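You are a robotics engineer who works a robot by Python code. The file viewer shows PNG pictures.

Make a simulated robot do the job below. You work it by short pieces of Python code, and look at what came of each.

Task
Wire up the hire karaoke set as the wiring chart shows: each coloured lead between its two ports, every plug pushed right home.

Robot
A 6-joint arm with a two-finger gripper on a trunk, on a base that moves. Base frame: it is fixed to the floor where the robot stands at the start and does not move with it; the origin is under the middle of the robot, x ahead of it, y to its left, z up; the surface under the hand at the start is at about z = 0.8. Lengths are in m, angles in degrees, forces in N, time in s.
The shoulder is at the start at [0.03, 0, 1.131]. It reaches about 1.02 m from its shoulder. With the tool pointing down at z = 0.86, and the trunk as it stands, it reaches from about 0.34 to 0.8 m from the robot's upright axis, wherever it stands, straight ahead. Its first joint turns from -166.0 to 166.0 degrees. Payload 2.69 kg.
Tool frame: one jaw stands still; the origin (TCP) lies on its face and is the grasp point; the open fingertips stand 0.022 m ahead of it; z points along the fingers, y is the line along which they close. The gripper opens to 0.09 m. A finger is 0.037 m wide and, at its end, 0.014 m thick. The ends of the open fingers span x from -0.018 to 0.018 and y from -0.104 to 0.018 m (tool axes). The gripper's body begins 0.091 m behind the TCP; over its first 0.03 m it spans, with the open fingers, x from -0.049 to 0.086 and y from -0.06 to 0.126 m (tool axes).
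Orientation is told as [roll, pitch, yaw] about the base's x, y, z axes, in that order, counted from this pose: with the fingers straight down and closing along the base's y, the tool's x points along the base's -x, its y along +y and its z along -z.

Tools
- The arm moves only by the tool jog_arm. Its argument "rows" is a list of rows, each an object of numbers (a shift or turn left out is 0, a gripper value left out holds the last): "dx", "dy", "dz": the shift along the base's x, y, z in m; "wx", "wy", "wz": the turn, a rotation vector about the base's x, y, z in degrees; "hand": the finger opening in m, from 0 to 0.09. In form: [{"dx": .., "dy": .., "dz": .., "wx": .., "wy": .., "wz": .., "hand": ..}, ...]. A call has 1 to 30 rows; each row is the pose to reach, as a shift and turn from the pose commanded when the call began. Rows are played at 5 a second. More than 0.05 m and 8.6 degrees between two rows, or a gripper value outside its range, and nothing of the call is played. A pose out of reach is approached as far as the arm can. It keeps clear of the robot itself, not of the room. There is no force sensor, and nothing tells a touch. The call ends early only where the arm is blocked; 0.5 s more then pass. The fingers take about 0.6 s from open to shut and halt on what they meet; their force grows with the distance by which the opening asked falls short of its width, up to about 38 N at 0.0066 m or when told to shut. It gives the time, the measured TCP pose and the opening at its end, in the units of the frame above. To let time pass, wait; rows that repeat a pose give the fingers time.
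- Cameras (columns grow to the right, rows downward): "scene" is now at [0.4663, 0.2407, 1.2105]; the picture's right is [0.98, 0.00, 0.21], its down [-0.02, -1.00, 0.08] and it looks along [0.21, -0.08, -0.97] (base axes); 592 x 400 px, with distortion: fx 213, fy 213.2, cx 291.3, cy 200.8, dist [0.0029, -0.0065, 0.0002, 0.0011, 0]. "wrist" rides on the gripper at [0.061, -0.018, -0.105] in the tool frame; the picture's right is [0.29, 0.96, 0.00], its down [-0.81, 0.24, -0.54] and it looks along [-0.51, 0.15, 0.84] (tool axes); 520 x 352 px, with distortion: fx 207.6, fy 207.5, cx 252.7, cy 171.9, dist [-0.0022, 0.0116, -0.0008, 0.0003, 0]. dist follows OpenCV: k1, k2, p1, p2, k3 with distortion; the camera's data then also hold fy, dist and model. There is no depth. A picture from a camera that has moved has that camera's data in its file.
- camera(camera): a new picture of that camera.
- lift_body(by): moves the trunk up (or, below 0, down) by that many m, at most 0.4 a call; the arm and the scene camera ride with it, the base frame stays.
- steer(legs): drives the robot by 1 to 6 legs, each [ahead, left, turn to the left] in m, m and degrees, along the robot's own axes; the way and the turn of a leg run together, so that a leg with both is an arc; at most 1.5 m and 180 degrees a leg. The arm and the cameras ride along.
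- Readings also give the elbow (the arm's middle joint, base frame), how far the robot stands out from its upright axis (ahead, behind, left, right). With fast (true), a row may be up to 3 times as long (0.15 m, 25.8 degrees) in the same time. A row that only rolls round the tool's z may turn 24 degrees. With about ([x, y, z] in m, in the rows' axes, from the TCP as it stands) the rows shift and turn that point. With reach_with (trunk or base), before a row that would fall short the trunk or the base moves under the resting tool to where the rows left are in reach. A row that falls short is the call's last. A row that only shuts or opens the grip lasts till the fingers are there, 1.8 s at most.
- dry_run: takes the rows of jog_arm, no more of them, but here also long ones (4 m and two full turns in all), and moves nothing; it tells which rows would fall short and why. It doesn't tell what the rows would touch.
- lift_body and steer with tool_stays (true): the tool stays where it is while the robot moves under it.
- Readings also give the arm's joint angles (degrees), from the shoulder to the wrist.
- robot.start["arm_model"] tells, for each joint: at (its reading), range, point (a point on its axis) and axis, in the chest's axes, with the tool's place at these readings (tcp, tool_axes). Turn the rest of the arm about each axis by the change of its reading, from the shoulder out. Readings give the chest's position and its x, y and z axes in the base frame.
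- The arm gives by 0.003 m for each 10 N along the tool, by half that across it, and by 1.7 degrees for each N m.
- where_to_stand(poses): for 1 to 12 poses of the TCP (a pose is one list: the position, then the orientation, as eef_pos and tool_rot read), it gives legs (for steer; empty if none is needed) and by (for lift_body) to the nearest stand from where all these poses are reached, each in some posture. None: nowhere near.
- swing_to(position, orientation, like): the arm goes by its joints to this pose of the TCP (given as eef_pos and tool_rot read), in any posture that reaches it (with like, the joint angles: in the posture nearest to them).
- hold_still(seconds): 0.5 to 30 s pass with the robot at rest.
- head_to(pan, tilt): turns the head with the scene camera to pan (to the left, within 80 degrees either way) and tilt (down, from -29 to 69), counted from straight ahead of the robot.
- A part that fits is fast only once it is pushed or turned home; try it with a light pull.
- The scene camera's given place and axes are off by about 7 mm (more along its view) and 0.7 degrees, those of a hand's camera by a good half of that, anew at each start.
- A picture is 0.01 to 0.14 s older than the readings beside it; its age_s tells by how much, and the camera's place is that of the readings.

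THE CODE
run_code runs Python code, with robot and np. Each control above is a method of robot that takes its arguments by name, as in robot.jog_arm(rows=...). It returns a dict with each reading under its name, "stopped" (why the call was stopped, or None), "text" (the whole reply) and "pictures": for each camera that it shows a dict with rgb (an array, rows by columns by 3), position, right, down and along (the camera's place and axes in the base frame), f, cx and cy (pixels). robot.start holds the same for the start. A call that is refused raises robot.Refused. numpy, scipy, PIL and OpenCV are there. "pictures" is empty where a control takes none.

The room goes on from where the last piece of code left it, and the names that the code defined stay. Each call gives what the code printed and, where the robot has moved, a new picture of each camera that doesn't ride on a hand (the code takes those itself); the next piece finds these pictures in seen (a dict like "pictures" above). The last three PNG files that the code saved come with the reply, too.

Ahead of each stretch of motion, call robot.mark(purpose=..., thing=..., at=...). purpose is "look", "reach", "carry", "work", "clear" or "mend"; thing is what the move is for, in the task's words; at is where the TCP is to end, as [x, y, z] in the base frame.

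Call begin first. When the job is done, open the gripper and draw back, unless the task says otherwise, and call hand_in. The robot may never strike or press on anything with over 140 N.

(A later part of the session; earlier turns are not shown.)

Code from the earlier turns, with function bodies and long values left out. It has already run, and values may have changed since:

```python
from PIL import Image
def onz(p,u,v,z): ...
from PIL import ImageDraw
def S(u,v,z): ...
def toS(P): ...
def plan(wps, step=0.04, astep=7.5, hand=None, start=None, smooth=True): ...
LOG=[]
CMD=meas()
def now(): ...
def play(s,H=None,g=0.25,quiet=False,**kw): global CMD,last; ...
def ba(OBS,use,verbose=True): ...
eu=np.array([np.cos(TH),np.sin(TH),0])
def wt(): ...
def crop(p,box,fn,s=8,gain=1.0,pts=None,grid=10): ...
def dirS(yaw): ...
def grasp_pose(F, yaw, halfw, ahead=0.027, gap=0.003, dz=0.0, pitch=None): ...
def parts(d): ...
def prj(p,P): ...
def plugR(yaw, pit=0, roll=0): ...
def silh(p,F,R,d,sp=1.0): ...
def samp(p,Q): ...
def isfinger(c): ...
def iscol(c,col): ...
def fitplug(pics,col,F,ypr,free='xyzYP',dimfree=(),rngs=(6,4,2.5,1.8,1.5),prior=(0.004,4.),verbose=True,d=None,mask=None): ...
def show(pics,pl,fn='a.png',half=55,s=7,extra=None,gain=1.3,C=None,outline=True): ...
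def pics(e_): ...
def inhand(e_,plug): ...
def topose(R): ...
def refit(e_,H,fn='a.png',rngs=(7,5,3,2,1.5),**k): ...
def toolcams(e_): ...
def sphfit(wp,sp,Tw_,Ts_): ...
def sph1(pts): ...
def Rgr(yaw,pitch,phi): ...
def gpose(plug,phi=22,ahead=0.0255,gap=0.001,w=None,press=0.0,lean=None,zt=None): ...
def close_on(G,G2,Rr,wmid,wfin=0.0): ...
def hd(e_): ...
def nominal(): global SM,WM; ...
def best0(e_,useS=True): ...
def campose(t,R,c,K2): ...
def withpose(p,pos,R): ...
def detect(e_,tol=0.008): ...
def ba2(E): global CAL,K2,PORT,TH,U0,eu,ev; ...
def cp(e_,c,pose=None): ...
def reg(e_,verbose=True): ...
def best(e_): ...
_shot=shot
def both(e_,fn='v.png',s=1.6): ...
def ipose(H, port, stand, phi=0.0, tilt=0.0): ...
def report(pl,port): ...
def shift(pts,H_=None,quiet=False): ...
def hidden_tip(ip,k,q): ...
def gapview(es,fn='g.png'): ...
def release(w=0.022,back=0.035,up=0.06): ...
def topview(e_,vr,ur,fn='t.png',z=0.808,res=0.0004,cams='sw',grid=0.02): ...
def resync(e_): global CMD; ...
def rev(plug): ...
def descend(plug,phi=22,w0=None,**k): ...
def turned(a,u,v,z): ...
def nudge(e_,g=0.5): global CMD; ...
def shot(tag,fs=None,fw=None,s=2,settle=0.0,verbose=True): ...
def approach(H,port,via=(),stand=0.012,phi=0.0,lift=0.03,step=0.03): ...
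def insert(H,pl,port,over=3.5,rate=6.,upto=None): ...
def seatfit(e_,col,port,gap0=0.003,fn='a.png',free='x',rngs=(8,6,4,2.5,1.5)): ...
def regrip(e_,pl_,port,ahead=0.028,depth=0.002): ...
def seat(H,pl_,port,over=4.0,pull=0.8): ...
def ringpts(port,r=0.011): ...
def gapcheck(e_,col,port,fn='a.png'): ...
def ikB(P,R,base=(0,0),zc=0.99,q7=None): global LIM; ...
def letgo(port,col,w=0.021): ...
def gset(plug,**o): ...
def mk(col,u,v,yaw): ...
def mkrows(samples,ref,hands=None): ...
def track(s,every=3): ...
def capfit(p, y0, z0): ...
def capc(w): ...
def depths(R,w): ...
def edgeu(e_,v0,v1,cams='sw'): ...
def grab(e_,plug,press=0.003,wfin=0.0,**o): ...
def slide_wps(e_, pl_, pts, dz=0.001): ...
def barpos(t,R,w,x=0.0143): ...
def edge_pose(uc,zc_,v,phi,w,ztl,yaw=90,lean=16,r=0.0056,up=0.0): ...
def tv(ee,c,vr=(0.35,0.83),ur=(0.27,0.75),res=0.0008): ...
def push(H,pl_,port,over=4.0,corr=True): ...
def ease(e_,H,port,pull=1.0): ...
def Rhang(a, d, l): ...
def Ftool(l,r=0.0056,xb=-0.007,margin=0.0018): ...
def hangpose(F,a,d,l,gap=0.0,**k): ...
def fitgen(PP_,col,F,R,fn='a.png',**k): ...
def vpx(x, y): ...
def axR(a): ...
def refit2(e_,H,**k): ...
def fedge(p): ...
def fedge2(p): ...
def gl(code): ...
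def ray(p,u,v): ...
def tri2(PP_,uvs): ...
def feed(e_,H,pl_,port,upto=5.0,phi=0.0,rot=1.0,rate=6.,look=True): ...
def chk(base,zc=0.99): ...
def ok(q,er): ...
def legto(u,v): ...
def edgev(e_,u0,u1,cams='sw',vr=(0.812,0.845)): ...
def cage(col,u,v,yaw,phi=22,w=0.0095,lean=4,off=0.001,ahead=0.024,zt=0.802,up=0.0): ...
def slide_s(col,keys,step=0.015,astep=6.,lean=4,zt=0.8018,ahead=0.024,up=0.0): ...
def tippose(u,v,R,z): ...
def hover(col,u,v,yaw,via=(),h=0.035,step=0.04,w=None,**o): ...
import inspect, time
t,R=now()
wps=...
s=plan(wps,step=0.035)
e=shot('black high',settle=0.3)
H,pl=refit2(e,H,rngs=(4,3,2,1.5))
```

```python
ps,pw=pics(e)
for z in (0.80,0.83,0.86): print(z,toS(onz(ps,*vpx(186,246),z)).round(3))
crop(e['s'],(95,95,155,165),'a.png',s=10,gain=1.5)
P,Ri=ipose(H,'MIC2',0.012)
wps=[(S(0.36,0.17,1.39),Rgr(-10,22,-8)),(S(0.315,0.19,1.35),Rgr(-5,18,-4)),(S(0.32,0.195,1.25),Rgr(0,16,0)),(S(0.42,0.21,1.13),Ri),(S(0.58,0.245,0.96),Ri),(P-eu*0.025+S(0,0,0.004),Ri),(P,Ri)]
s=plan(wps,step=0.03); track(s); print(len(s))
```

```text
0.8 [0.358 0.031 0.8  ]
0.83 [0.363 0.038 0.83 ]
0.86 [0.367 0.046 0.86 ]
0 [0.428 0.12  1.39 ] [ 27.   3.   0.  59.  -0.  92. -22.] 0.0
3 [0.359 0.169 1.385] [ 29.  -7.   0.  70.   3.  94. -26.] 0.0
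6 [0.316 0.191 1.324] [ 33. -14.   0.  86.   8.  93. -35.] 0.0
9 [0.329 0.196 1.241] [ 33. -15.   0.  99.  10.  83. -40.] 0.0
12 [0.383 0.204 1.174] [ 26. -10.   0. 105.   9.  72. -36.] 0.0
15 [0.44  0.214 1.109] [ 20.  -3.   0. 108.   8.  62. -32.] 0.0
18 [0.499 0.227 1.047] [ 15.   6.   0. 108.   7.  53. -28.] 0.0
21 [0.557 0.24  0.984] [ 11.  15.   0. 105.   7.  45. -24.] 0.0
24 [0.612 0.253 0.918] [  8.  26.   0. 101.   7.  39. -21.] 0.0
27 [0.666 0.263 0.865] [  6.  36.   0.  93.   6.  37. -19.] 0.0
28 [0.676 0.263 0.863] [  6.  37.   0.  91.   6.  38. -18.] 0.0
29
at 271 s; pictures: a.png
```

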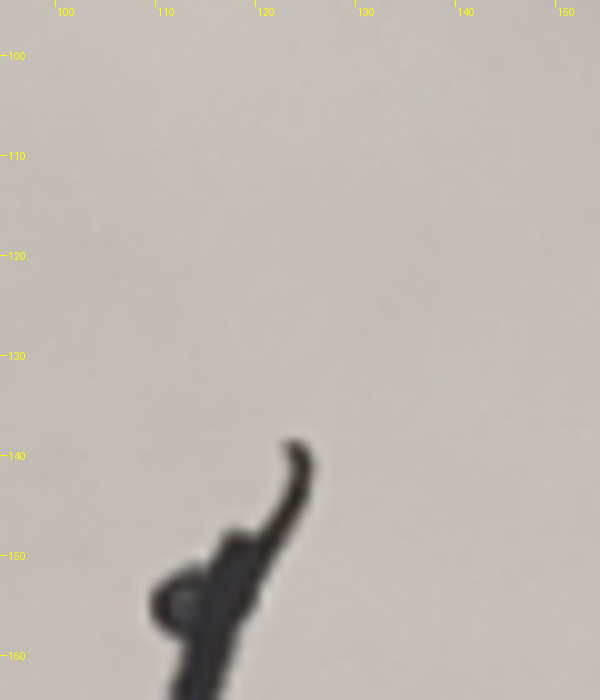

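```python
ims=[]
for i in range(4):
    p=robot.camera(camera='scene')['pictures']['scene']; ims.append(crop(p,(60,70,180,190),None,4,1.3)); time.sleep(0.25)
I=Image.new('RGB',(sum(i.width for i in ims),ims[0].height)); x=0
for i in ims: I.paste(i,(x,0)); x+=i.width
I.save('a.png')
print(prj(ps,S(0.37,0.13,0.82)))
```

```text
[[ 93.8935 110.5738]]
at 276 s; pictures: a.png
```

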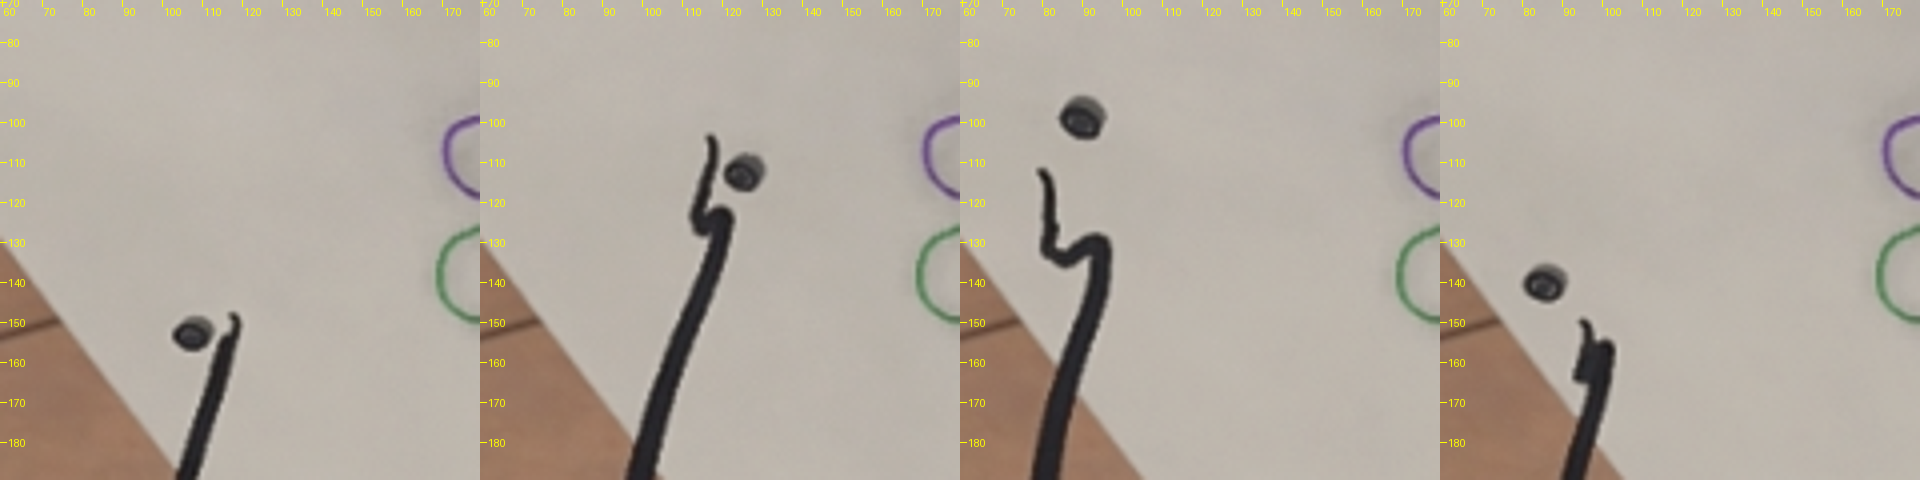

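```python
robot.hold_still(seconds=5)
ims=[]
for i in range(4):
    p=robot.camera(camera='scene')['pictures']['scene']; ims.append(crop(p,(60,70,180,190),None,4,1.3)); time.sleep(0.1)
I=Image.new('RGB',(sum(i.width for i in ims),ims[0].height)); x=0
for i in ims: I.paste(i,(x,0)); x+=i.width
I.save('a.png')
```

```text
at 285 s; pictures: scene, a.png
```

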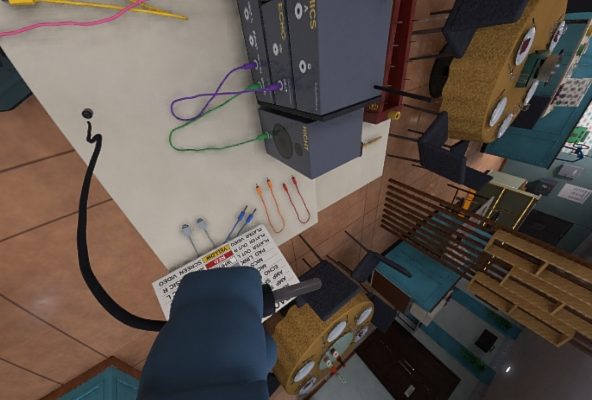

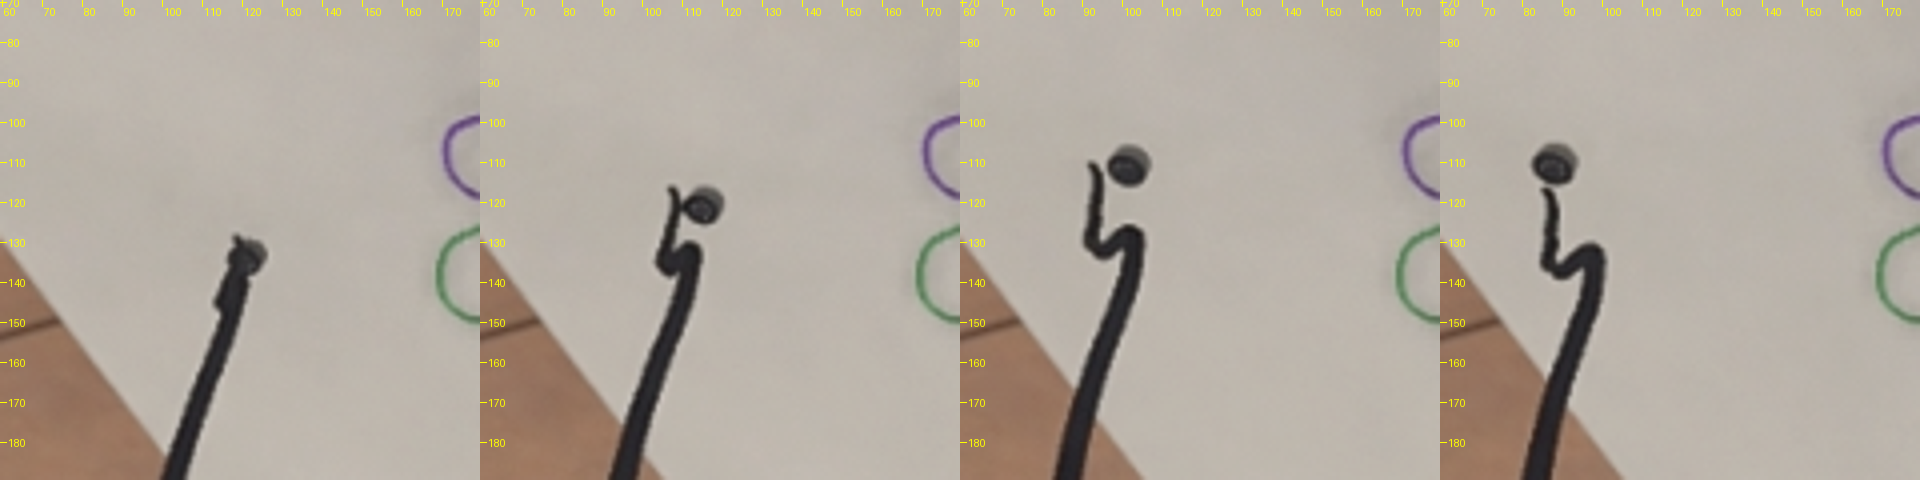

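```python
via=[(S(0.36,0.16,1.39),Rgr(-10,22,-8)),(S(0.305,0.18,1.36),Rgr(-5,18,-4)),(S(0.31,0.185,1.25),Rgr(0,16,0)),(S(0.42,0.205,1.13),None),(S(0.58,0.24,0.96),None)]
e,H,pl=approach(H,'MIC2',via=via,lift=0,step=0.028)
```

```text
t 292.7 uvz [0.6752 0.2665 0.8646] err mm [-0.4  3.1  1.2] aerr 0.21 w 0.0098 q [5.6, 36.0, 0.0, 92.0, 6.0, 37.1, -18.3] zc 0.9907
  reg {'s': ['SEND', 'MIC2', 'MUSR'], 'w': ['MIC2', 'MUSL', 'SPKL', 'LIN']} rms 0.15 d [-0.3 -0.4  0.2] vs cmd [-1.   2.3  0.8]
black F [0.7012 0.2588 0.849 ] ypr [-0.   0.6  0. ] tip [0.7312 0.2588 0.8493] {} n [(38, 88), (28, 32)] med 0.17
  in tool F [-21.4  -7.7  21.6] lean 14.6 side -1.7
  tip-port [-13.    2.2   1.1]  face-port [-43.    2.2   0.8] ypr [-0.   0.6  0. ]
at 293 s; pictures: scene, v.png, a.png
```

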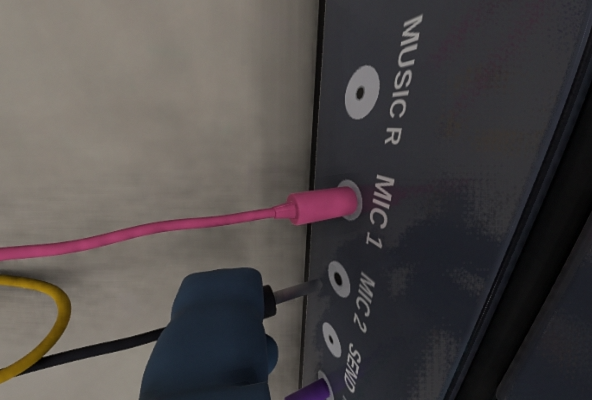

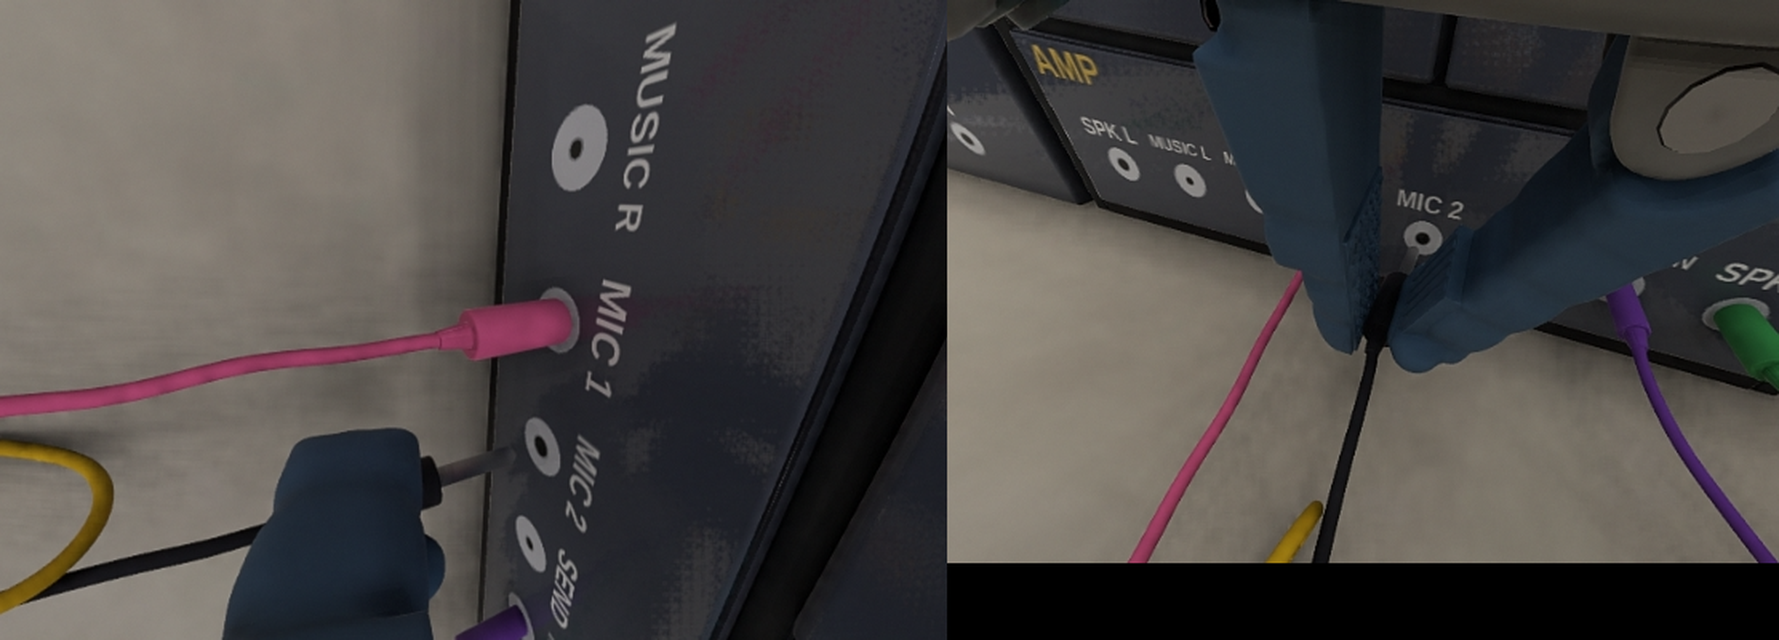

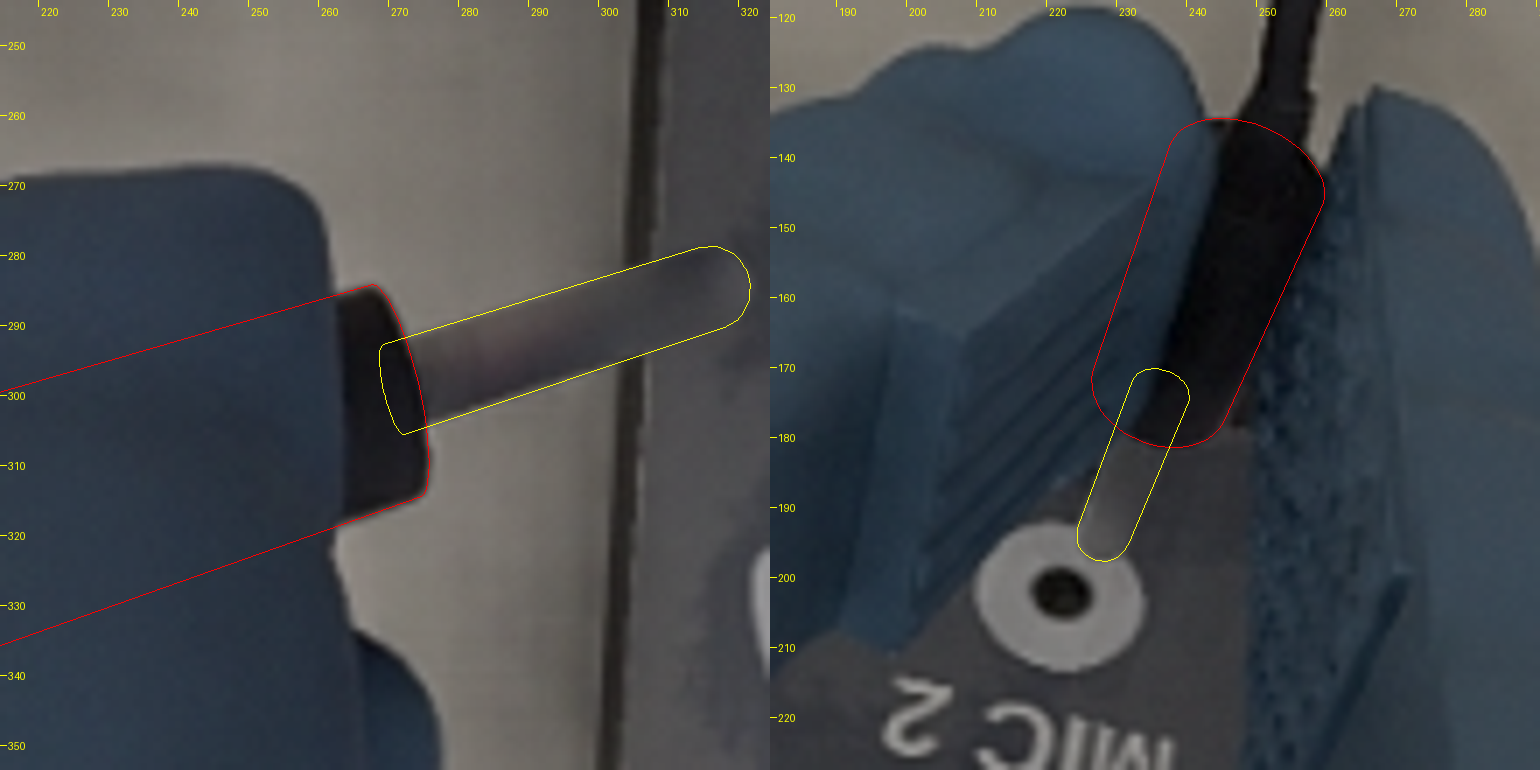

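```python
e,H,pl=feed(e,H,pl,'MIC2',upto=25); both(e)
```

```text
t 295.5 uvz [0.711  0.264  0.8625] err mm [-2.8  2.7 -0.4] aerr 0.22 w 0.0098 q [5.0, 41.2, 0.0, 82.4, 5.1, 42.6, -16.9] zc 0.9901
  reg {'s': ['SEND', 'MUSR'], 'w': ['MUSR', 'MUSL', 'SPKL']} rms 0.03 d [-0.3 -0.6 -0.3] vs cmd [-3.   2.   0.2]
black F [0.7371 0.2566 0.848 ] ypr [-0.3 -0.3  0. ] tip [0.7671 0.2565 0.8478] {} n [(38, 0), (34, 0)] med 0.13
  in tool F [-21.6  -7.6  21. ] lean 14.5 side -2.1
  tip-port [22.9 -0.2 -0.3]  face-port [-7.1 -0.  -0.2] ypr [-0.3 -0.3  0. ]
at 296 s; pictures: scene, a.png, v.png
```

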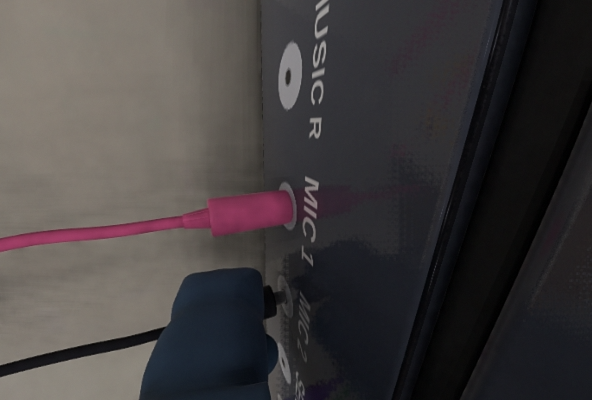

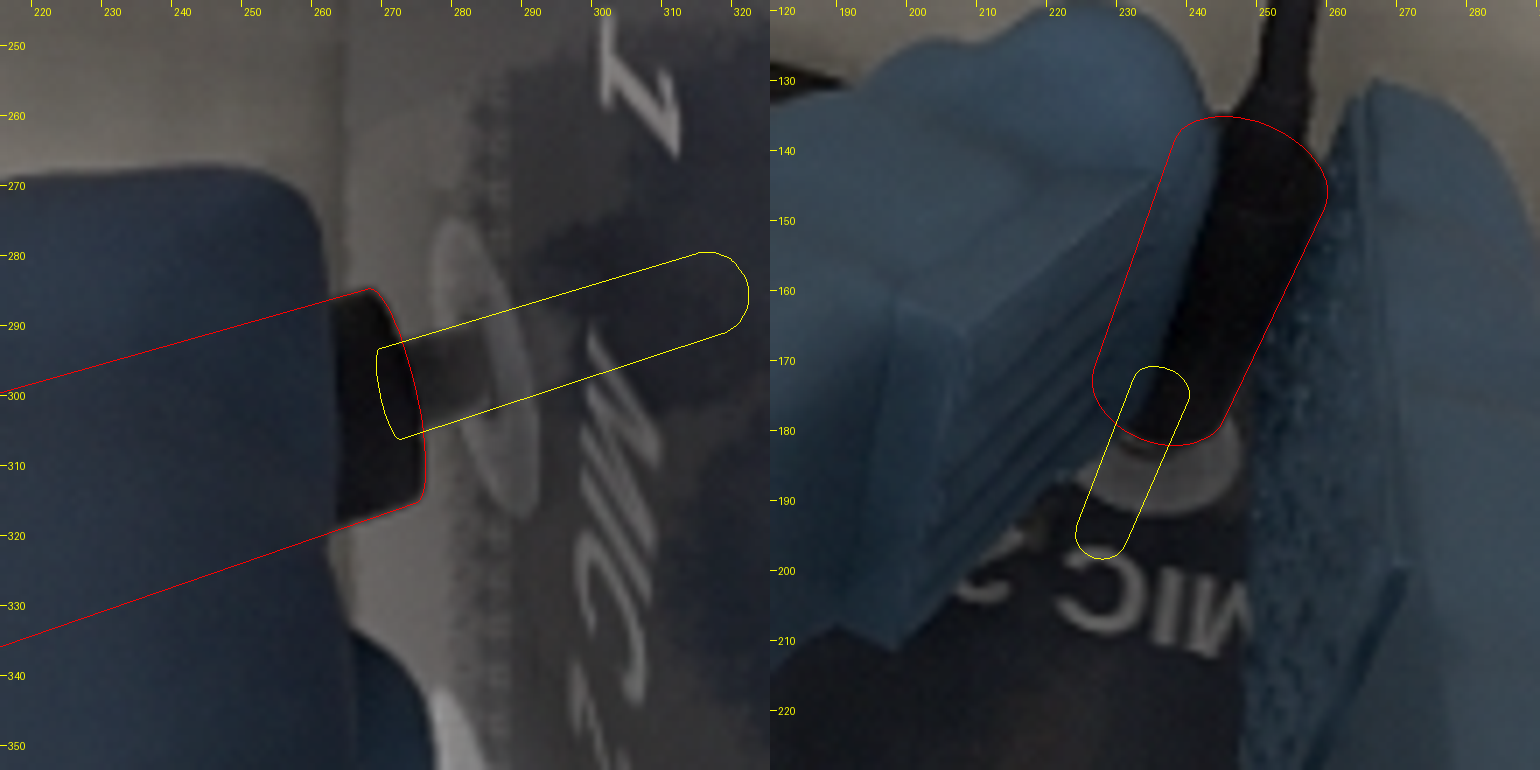

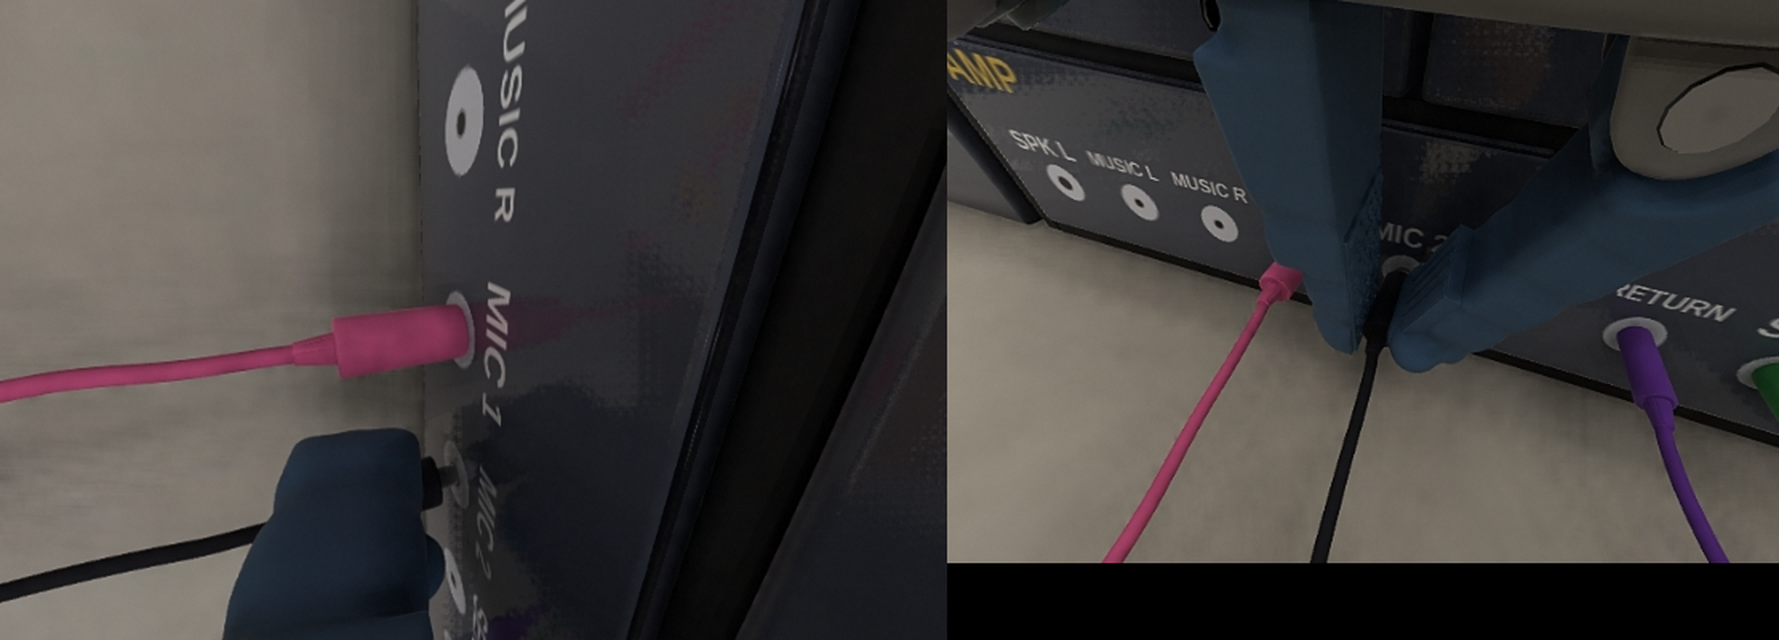

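```python
e,H,pl=push(H,pl,'MIC2',over=2.5)
```

```text
t 297.0 uvz [0.7172 0.2634 0.8624] err mm [-6.2  2.1 -0.6] aerr 0.38 w 0.0098 q [4.9, 42.3, 0.0, 80.4, 4.9, 43.7, -16.4] zc 0.9903
  reg {'s': ['MUSR'], 'w': ['MUSR', 'MUSL', 'SPKL']} rms 0.03 d [0.1 0.6 0.3] vs cmd [-5.5  2.1 -0. ]
black F [0.7441 0.2566 0.8479] ypr [-0.4 -0.5  0. ] tip [0.7741 0.2564 0.8476] {} n [(40, 0), (36, 0)] med 0.13
  in tool F [-21.6  -7.6  21. ] lean 14.6 side -2.2
  tip-port [30.  -0.2 -0.6]  face-port [-0.  -0.  -0.3] ypr [-0.4 -0.5  0. ]
at 297 s; pictures: scene, a.png
```

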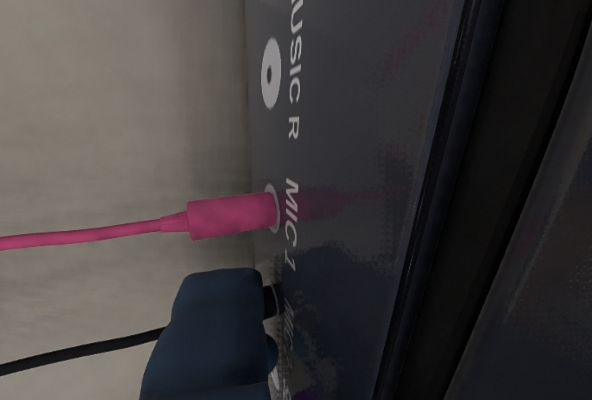

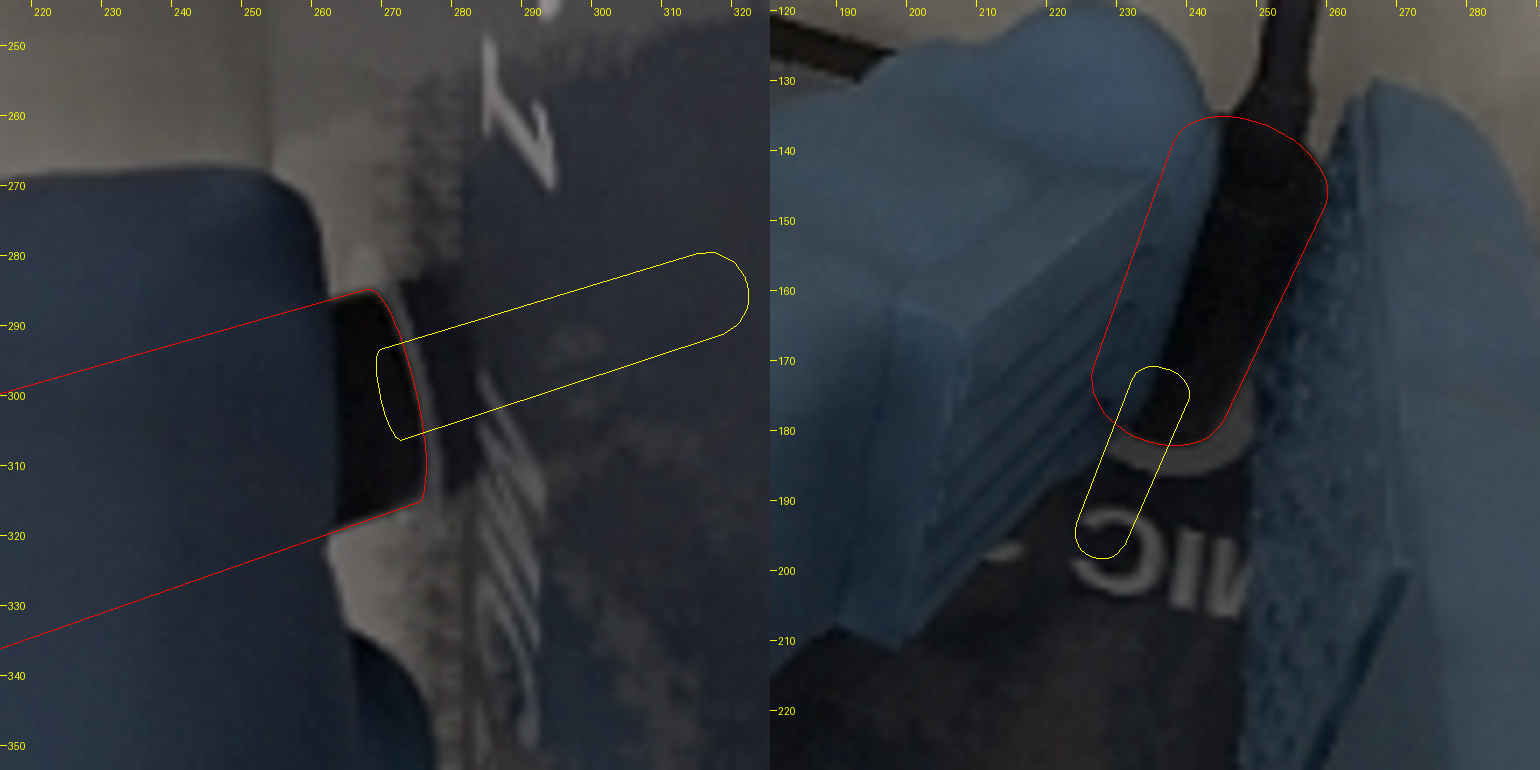

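```python
e,H,pl=ease(e,H,'MIC2',pull=1.0)
```

```text
t 297.8 uvz [0.717  0.2633 0.8622] err mm [ 0.1  2.  -0.8] aerr 0.18 w 0.0098 q [5.0, 41.7, 0.0, 81.4, 5.1, 42.7, -16.8] zc 0.9904
  reg {'s': ['MUSR'], 'w': ['MUSR', 'MUSL', 'SPKL']} rms 0.03 d [ 0.1 -0.1  0.2] vs cmd [ 0.8  2.  -0.1]
black F [0.7441 0.2566 0.8479] ypr [-0.2  0.1  0. ] tip [0.7741 0.2565 0.848 ] {} n [(38, 0), (34, 0)] med 0.10
  in tool F [-21.6  -7.6  21. ] lean 14.4 side -2.1
  tip-port [30.  -0.1 -0.2]  face-port [-0.  -0.  -0.2] ypr [-0.2  0.1  0. ]
at 298 s; pictures: scene, a.png
```

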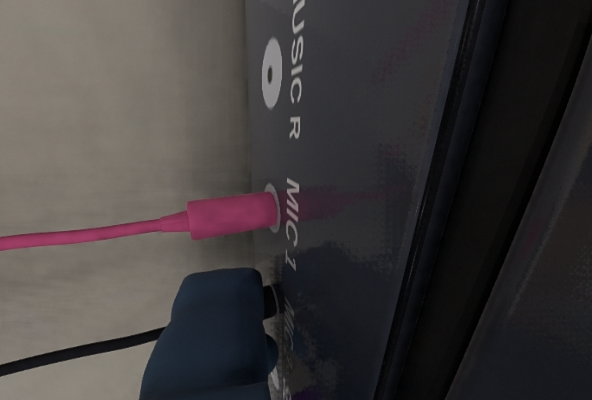

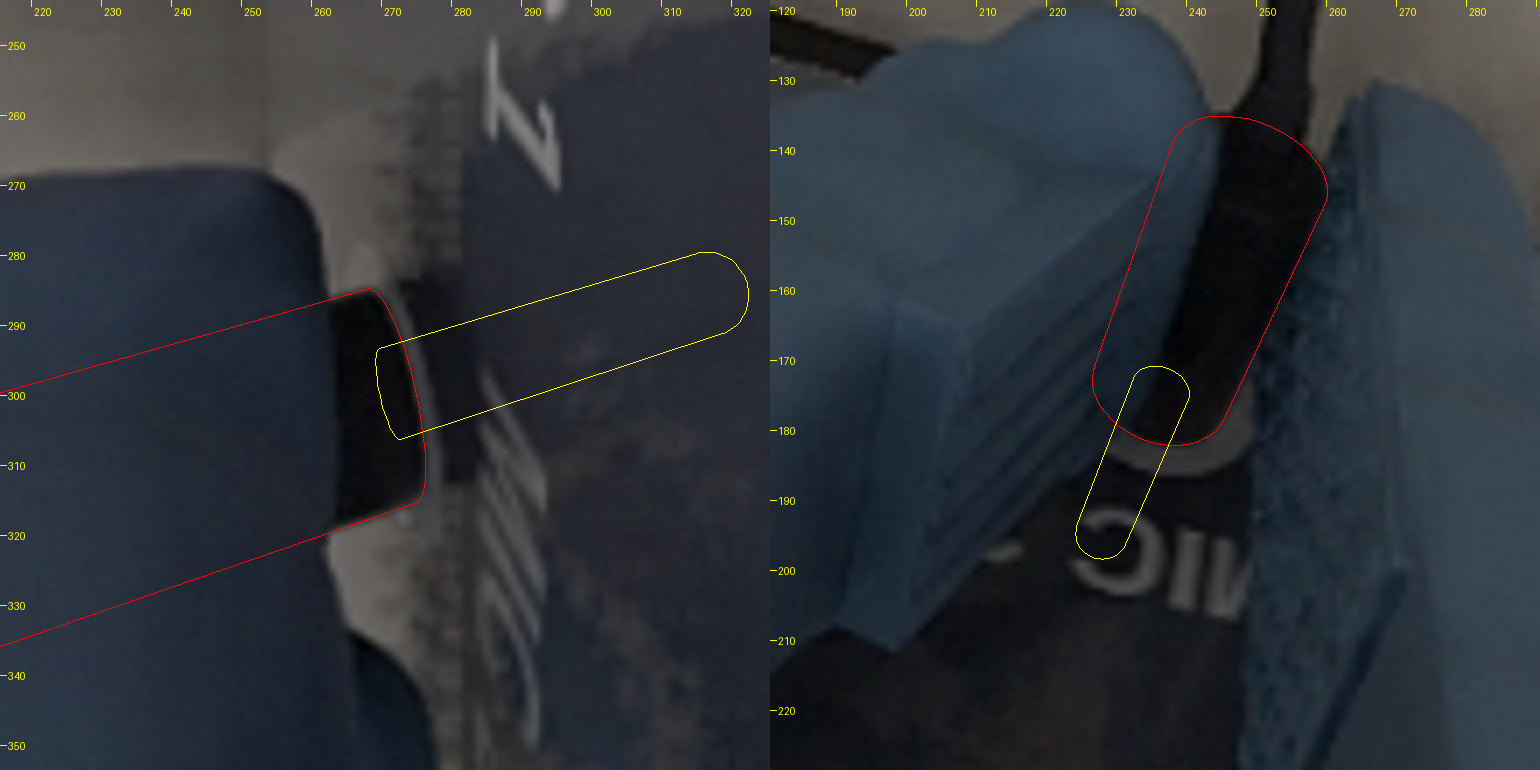

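```python
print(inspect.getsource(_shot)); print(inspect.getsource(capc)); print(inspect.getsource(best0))
for w in (0,0.005,0.008,0.01,0.012,0.015,0.02,0.03): print(w,np.round(np.array(capc(w))*1000,1))
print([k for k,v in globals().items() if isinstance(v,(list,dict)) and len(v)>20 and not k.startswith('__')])
```

```text
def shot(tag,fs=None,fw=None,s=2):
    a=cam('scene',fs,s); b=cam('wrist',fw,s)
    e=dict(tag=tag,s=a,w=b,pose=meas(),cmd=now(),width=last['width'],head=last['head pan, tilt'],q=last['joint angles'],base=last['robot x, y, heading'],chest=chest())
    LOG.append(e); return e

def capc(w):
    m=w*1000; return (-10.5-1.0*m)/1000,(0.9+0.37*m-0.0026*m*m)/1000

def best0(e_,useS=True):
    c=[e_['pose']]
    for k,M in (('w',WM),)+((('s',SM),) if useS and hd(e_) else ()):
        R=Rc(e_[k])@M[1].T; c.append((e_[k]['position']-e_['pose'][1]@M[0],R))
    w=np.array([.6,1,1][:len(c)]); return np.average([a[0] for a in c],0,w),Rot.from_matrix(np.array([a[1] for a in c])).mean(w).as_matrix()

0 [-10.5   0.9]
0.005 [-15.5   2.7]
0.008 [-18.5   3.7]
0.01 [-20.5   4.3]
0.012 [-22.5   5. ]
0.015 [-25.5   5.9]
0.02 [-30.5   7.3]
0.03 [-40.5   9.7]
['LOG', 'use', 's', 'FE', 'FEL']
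at 298 s; pictures: none, as the robot has not moved
```

```python
for i,x in enumerate(LOG):
    t,R=best(x); y=R[:,1]; 
    print(i,x['tag'],toS(t).round(4),'w',x['width'],'phi %.0f'%np.degrees(np.arcsin(y[2])),'lean %.0f'%np.degrees(np.arcsin(-R[2,0])*1),'yaw %.0f'%np.degrees(np.arctan2(-toS(y)[0],toS(y)[1])))
```

```text
0 chart pre [0.6435 0.0374 1.1133] w 0.0347 phi 30 lean -0 yaw 89
1 chart on [0.6137 0.0375 1.0516] w 0.0247 phi 30 lean -0 yaw 89
2 chart closed [0.6133 0.0377 1.0509] w 0.0027 phi 30 lean -0 yaw 90
3 chart lift [0.6132 0.0371 1.0597] w 0.0027 phi 30 lean -0 yaw 89
4 chart over [ 0.4501 -0.5261  1.0731] w 0.0027 phi 30 lean -0 yaw -1
5 chart down [ 0.4504 -0.5174  1.0587] w 0.0027 phi 30 lean -1 yaw -1
6 chart left [ 0.4487 -0.5303  1.1122] w 0.0251 phi 30 lean -0 yaw -1
7 ports R [0.6031 0.0944 0.9706] w 0.0281 phi 0 lean 27 yaw -0
8 green1 hover [0.5377 0.601  0.8833] w 0.0266 phi -0 lean 18 yaw -10
9 green1 at [0.5459 0.5979 0.8289] w 0.0266 phi -1 lean 18 yaw -13
10 green1 lifted [0.5462 0.5989 0.8771] w 0.0 phi -0 lean 18 yaw -13
11 green1 at2 [0.5459 0.5924 0.8284] w 0.0207 phi 22 lean 12 yaw -13
12 green1 closed [0.5458 0.5924 0.8239] w 0.0113 phi 22 lean 12 yaw -13
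13 green1 lifted [0.517  0.5624 0.9525] w 0.0113 phi 8 lean 18 yaw -10
14 green1 high [0.6614 0.1704 1.3711] w 0.0113 phi -0 lean 50 yaw -0
15 green1 hang [0.6614 0.1702 1.3697] w 0.0113 phi -0 lean 50 yaw -0
16 green1 pre [ 0.6691 -0.0283  0.8502] w 0.0113 phi 0 lean 13 yaw 2
17 green1 mouth [ 0.6857 -0.0266  0.8503] w 0.0113 phi 0 lean 13 yaw 2
18 green1 in28 [ 0.7117 -0.0262  0.8506] w 0.0113 phi 0 lean 13 yaw 2
19 green1 in34 [ 0.7164 -0.0265  0.8507] w 0.0113 phi 0 lean 13 yaw 2
20 green1 in35.5 [ 0.7171 -0.0261  0.8503] w 0.0113 phi 0 lean 12 yaw 2
21 green1 pull [ 0.7169 -0.0265  0.8502] w 0.0113 phi 0 lean 13 yaw 2
22 green1 left [0.6012 0.0601 0.981 ] w 0.0223 phi -0 lean 10 yaw 10
23 green2 hover [0.65   0.1671 0.8467] w 0.0209 phi 22 lean 3 yaw 6
24 green2 at [0.6495 0.1755 0.8283] w 0.0199 phi 22 lean 4 yaw 7
25 green2 closed [0.6494 0.1748 0.8243] w 0.0084 phi 22 lean 4 yaw 7
26 green2 closed [0.6495 0.1758 0.8235] w 0.0099 phi 22 lean 4 yaw 7
27 green2 turned [0.5749 0.15   0.8288] w 0.0094 phi 22 lean 4 yaw -115
28 green2 hover [0.5789 0.1346 0.8554] w 0.0212 phi 23 lean 16 yaw 65
29 green closed [0.5665 0.1394 0.825 ] w 0.0088 phi 22 lean 15 yaw 64
30 green pre SPKR [0.6745 0.1124 0.8632] w 0.0082 phi -0 lean 15 yaw 2
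31 green in SPKR [0.7209 0.1139 0.8648] w 0.0004 phi -0 lean 15 yaw 2
32 green2 open [0.7159 0.1141 0.864 ] w 0.0209 phi -0 lean 15 yaw 2
33 green regrip [0.7115 0.1126 0.8504] w 0.0134 phi -0 lean 15 yaw 2
34 green pushed [0.7149 0.1128 0.8508] w 0.013 phi -0 lean 15 yaw 1
35 green eased [0.7155 0.1126 0.8505] w 0.013 phi -0 lean 15 yaw 2
36 green pushed2 [0.7157 0.1125 0.8508] w 0.013 phi -0 lean 15 yaw 2
37 green eased2 [0.7158 0.1125 0.8505] w 0.013 phi -0 lean 15 yaw 2
38 purple1 hover [0.3869 0.4681 0.8578] w 0.0145 phi 26 lean 15 yaw -124
39 purple closed [0.4011 0.4591 0.8227] w 0.0035 phi 26 lean 14 yaw -125
40 purple1 lifted [0.3988 0.4588 0.8454] w 0.0003 phi 26 lean 14 yaw -125
41 purple1 hoverB [0.3571 0.4868 0.8516] w 0.014 phi 18 lean 15 yaw -131
42 purple closed [0.3631 0.4811 0.824 ] w 0.0071 phi 18 lean 15 yaw -131
43 purple1 slid [0.3131 0.6234 0.8255] w 0.004 phi 18 lean 15 yaw 91
44 purple look [0.3131 0.6234 0.8255] w 0.004 phi 18 lean 15 yaw 91
45 purple at edge [0.2954 0.6243 0.8246] w 0.0098 phi 18 lean 15 yaw 92
46 purple edge open [0.2885 0.6054 0.8143] w 0.0134 phi -12 lean 16 yaw 90
47 purple edge open2 [0.2894 0.5933 0.8138] w 0.0172 phi -11 lean 16 yaw 89
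48 purple edge open3 [0.2892 0.5925 0.8163] w 0.0302 phi -11 lean 15 yaw 90
49 purple edge closing [0.29   0.5928 0.8131] w 0.0137 phi -11 lean 16 yaw 90
50 purple edge closed [0.2905 0.5931 0.8123] w 0.0101 phi -11 lean 16 yaw 90
51 purple1 high [0.4218 0.0488 1.2198] w 0.0101 phi -0 lean 16 yaw 25
52 purple1 hang [0.4258 0.2493 1.31  ] w 0.0101 phi 0 lean 16 yaw 25
53 purple pre RET [0.6951 0.1601 0.8527] w 0.0101 phi -0 lean 16 yaw 2
54 purple in RET [0.7087 0.1614 0.8551] w 0.0101 phi -0 lean 16 yaw 2
55 purple pushed [0.7193 0.1618 0.855 ] w 0.0101 phi -0 lean 16 yaw 2
56 purple eased [0.7193 0.1617 0.8546] w 0.0101 phi -0 lean 16 yaw 2
57 purple2 look [0.4023 0.2093 0.9295] w 0.018 phi 10 lean 16 yaw 110
58 purple2 after base [0.4043 0.2005 0.93  ] w 0.018 phi 10 lean 16 yaw 110
59 purple2 prehang [0.2147 0.1575 0.7941] w 0.0302 phi 0 lean -50 yaw -180
60 purple2 around [0.2514 0.1551 0.7282] w 0.0222 phi -0 lean -51 yaw 180
61 purple2 closed [0.2518 0.1577 0.728 ] w 0.0104 phi 0 lean -50 yaw 180
62 purple pre EOUT [0.6877 0.1192 0.9543] w 0.0104 phi 0 lean 37 yaw -3
63 purple in EOUT [0.7026 0.1207 0.9549] w 0.0104 phi -0 lean 40 yaw -2
64 purple pushed [0.7129 0.1207 0.9549] w 0.0104 phi -0 lean 40 yaw -2
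65 purple eased [0.7129 0.1205 0.9547] w 0.0104 phi -0 lean 40 yaw -1
66 purple done [0.5713 0.0811 1.0308] w 0.0183 phi 4 lean 20 yaw 40
67 white look [0.5721 0.7332 1.0308] w 0.0183 phi 4 lean 20 yaw 40
68 white hover [0.6437 0.7277 0.8533] w 0.0204 phi 10 lean 4 yaw 79
69 white slid [0.546  0.8206 0.8276] w 0.0081 phi 21 lean 4 yaw -0
70 white pushed out [0.5634 0.813  0.8252] w 0.0088 phi 8 lean 0 yaw -6
71 white held 0 [0.5634 0.813  0.8252] w 0.0088 phi 8 lean 0 yaw -6
72 white held 1 [0.5634 0.813  0.8252] w 0.0088 phi 8 lean 0 yaw -6
73 white held 2 [0.5634 0.813  0.8252] w 0.0088 phi 8 lean 0 yaw -6
74 white jut [0.5659 0.8511 0.8638] w 0.0171 phi 0 lean 0 yaw 82
75 pink hover [0.5399 0.4949 0.8598] w 0.0171 phi 24 lean 14 yaw 137
76 pink closed [0.5315 0.481  0.8247] w 0.0107 phi 24 lean 13 yaw 137
77 pink1 high [0.6089 0.2703 1.2575] w 0.0107 phi -18 lean 23 yaw 60
78 pink1 high2 [0.5833 0.3312 1.4103] w 0.0107 phi -10 lean 26 yaw 40
79 pink1 tilt [0.5744 0.4405 1.2908] w 0.0107 phi -10 lean 25 yaw 40
80 pink1 high3 [0.5    0.2511 1.3965] w 0.0107 phi -4 lean 24 yaw 25
81 pink pre MIC1 [0.6779 0.3142 0.8632] w 0.0101 phi -0 lean 13 yaw 1
82 pink in MIC1 [0.7096 0.3137 0.8634] w 0.0101 phi -0 lean 13 yaw 1
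83 pink pushed [0.7196 0.3133 0.8633] w 0.0101 phi -0 lean 13 yaw 1
84 pink pushed2 [0.7196 0.3134 0.8633] w 0.0101 phi -0 lean 13 yaw 1
85 pink eased [0.7194 0.3133 0.863 ] w 0.0101 phi -0 lean 14 yaw 1
86 pink1 left [0.4991 0.201  0.9994] w 0.0214 phi 5 lean 8 yaw -25
87 black hover [ 0.3784 -0.1008  0.8624] w 0.0171 phi 24 lean 14 yaw -83
88 black closed [ 0.3897 -0.0941  0.8242] w 0.0104 phi 24 lean 15 yaw -82
89 black high [0.4399 0.1098 1.3909] w 0.0104 phi -10 lean 25 yaw -15
90 black pre MIC2 [0.6746 0.2657 0.8642] w 0.0098 phi 0 lean 15 yaw 2
91 black in MIC2 [0.7108 0.2633 0.8631] w 0.0098 phi 0 lean 14 yaw 2
92 black pushed [0.7179 0.2634 0.863 ] w 0.0098 phi 0 lean 14 yaw 2
93 black eased [0.7177 0.2633 0.8629] w 0.0098 phi 0 lean 15 yaw 2
at 298 s; pictures: none, as the robot has not moved
```

```python
def strip(idx,fn):
    rows=[]
    for i in idx:
        x=LOG[i]; a=Image.fromarray(x['s']['rgb']).crop((100,170,420,400)); b=Image.fromarray(x['w']['rgb']).rotate(180).crop((150,110,410,340))
        I=Image.new('RGB',(580,230)); I.paste(a,(0,0)); I.paste(b,(320,0)); ImageDraw.Draw(I).text((4,4),'%d %s w%.4f'%(i,x['tag'],x['width']),fill='yellow'); rows.append(I)
    n=len(rows); I=Image.new('RGB',(1160,230*((n+1)//2)))
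    for k,r in enumerate(rows): I.paste(r,(580*(k%2),230*(k//2)))
    I.resize((int(I.width*1.6),int(I.height*1.6)),Image.LANCZOS).save(fn)
strip([38,39,41,42,43,45],'a.png'); strip([46,47,48,49,50,51],'b.png'); strip([68,69,70,74],'c.png')
```

```text
at 298 s; pictures: a.png, b.png, c.png
```

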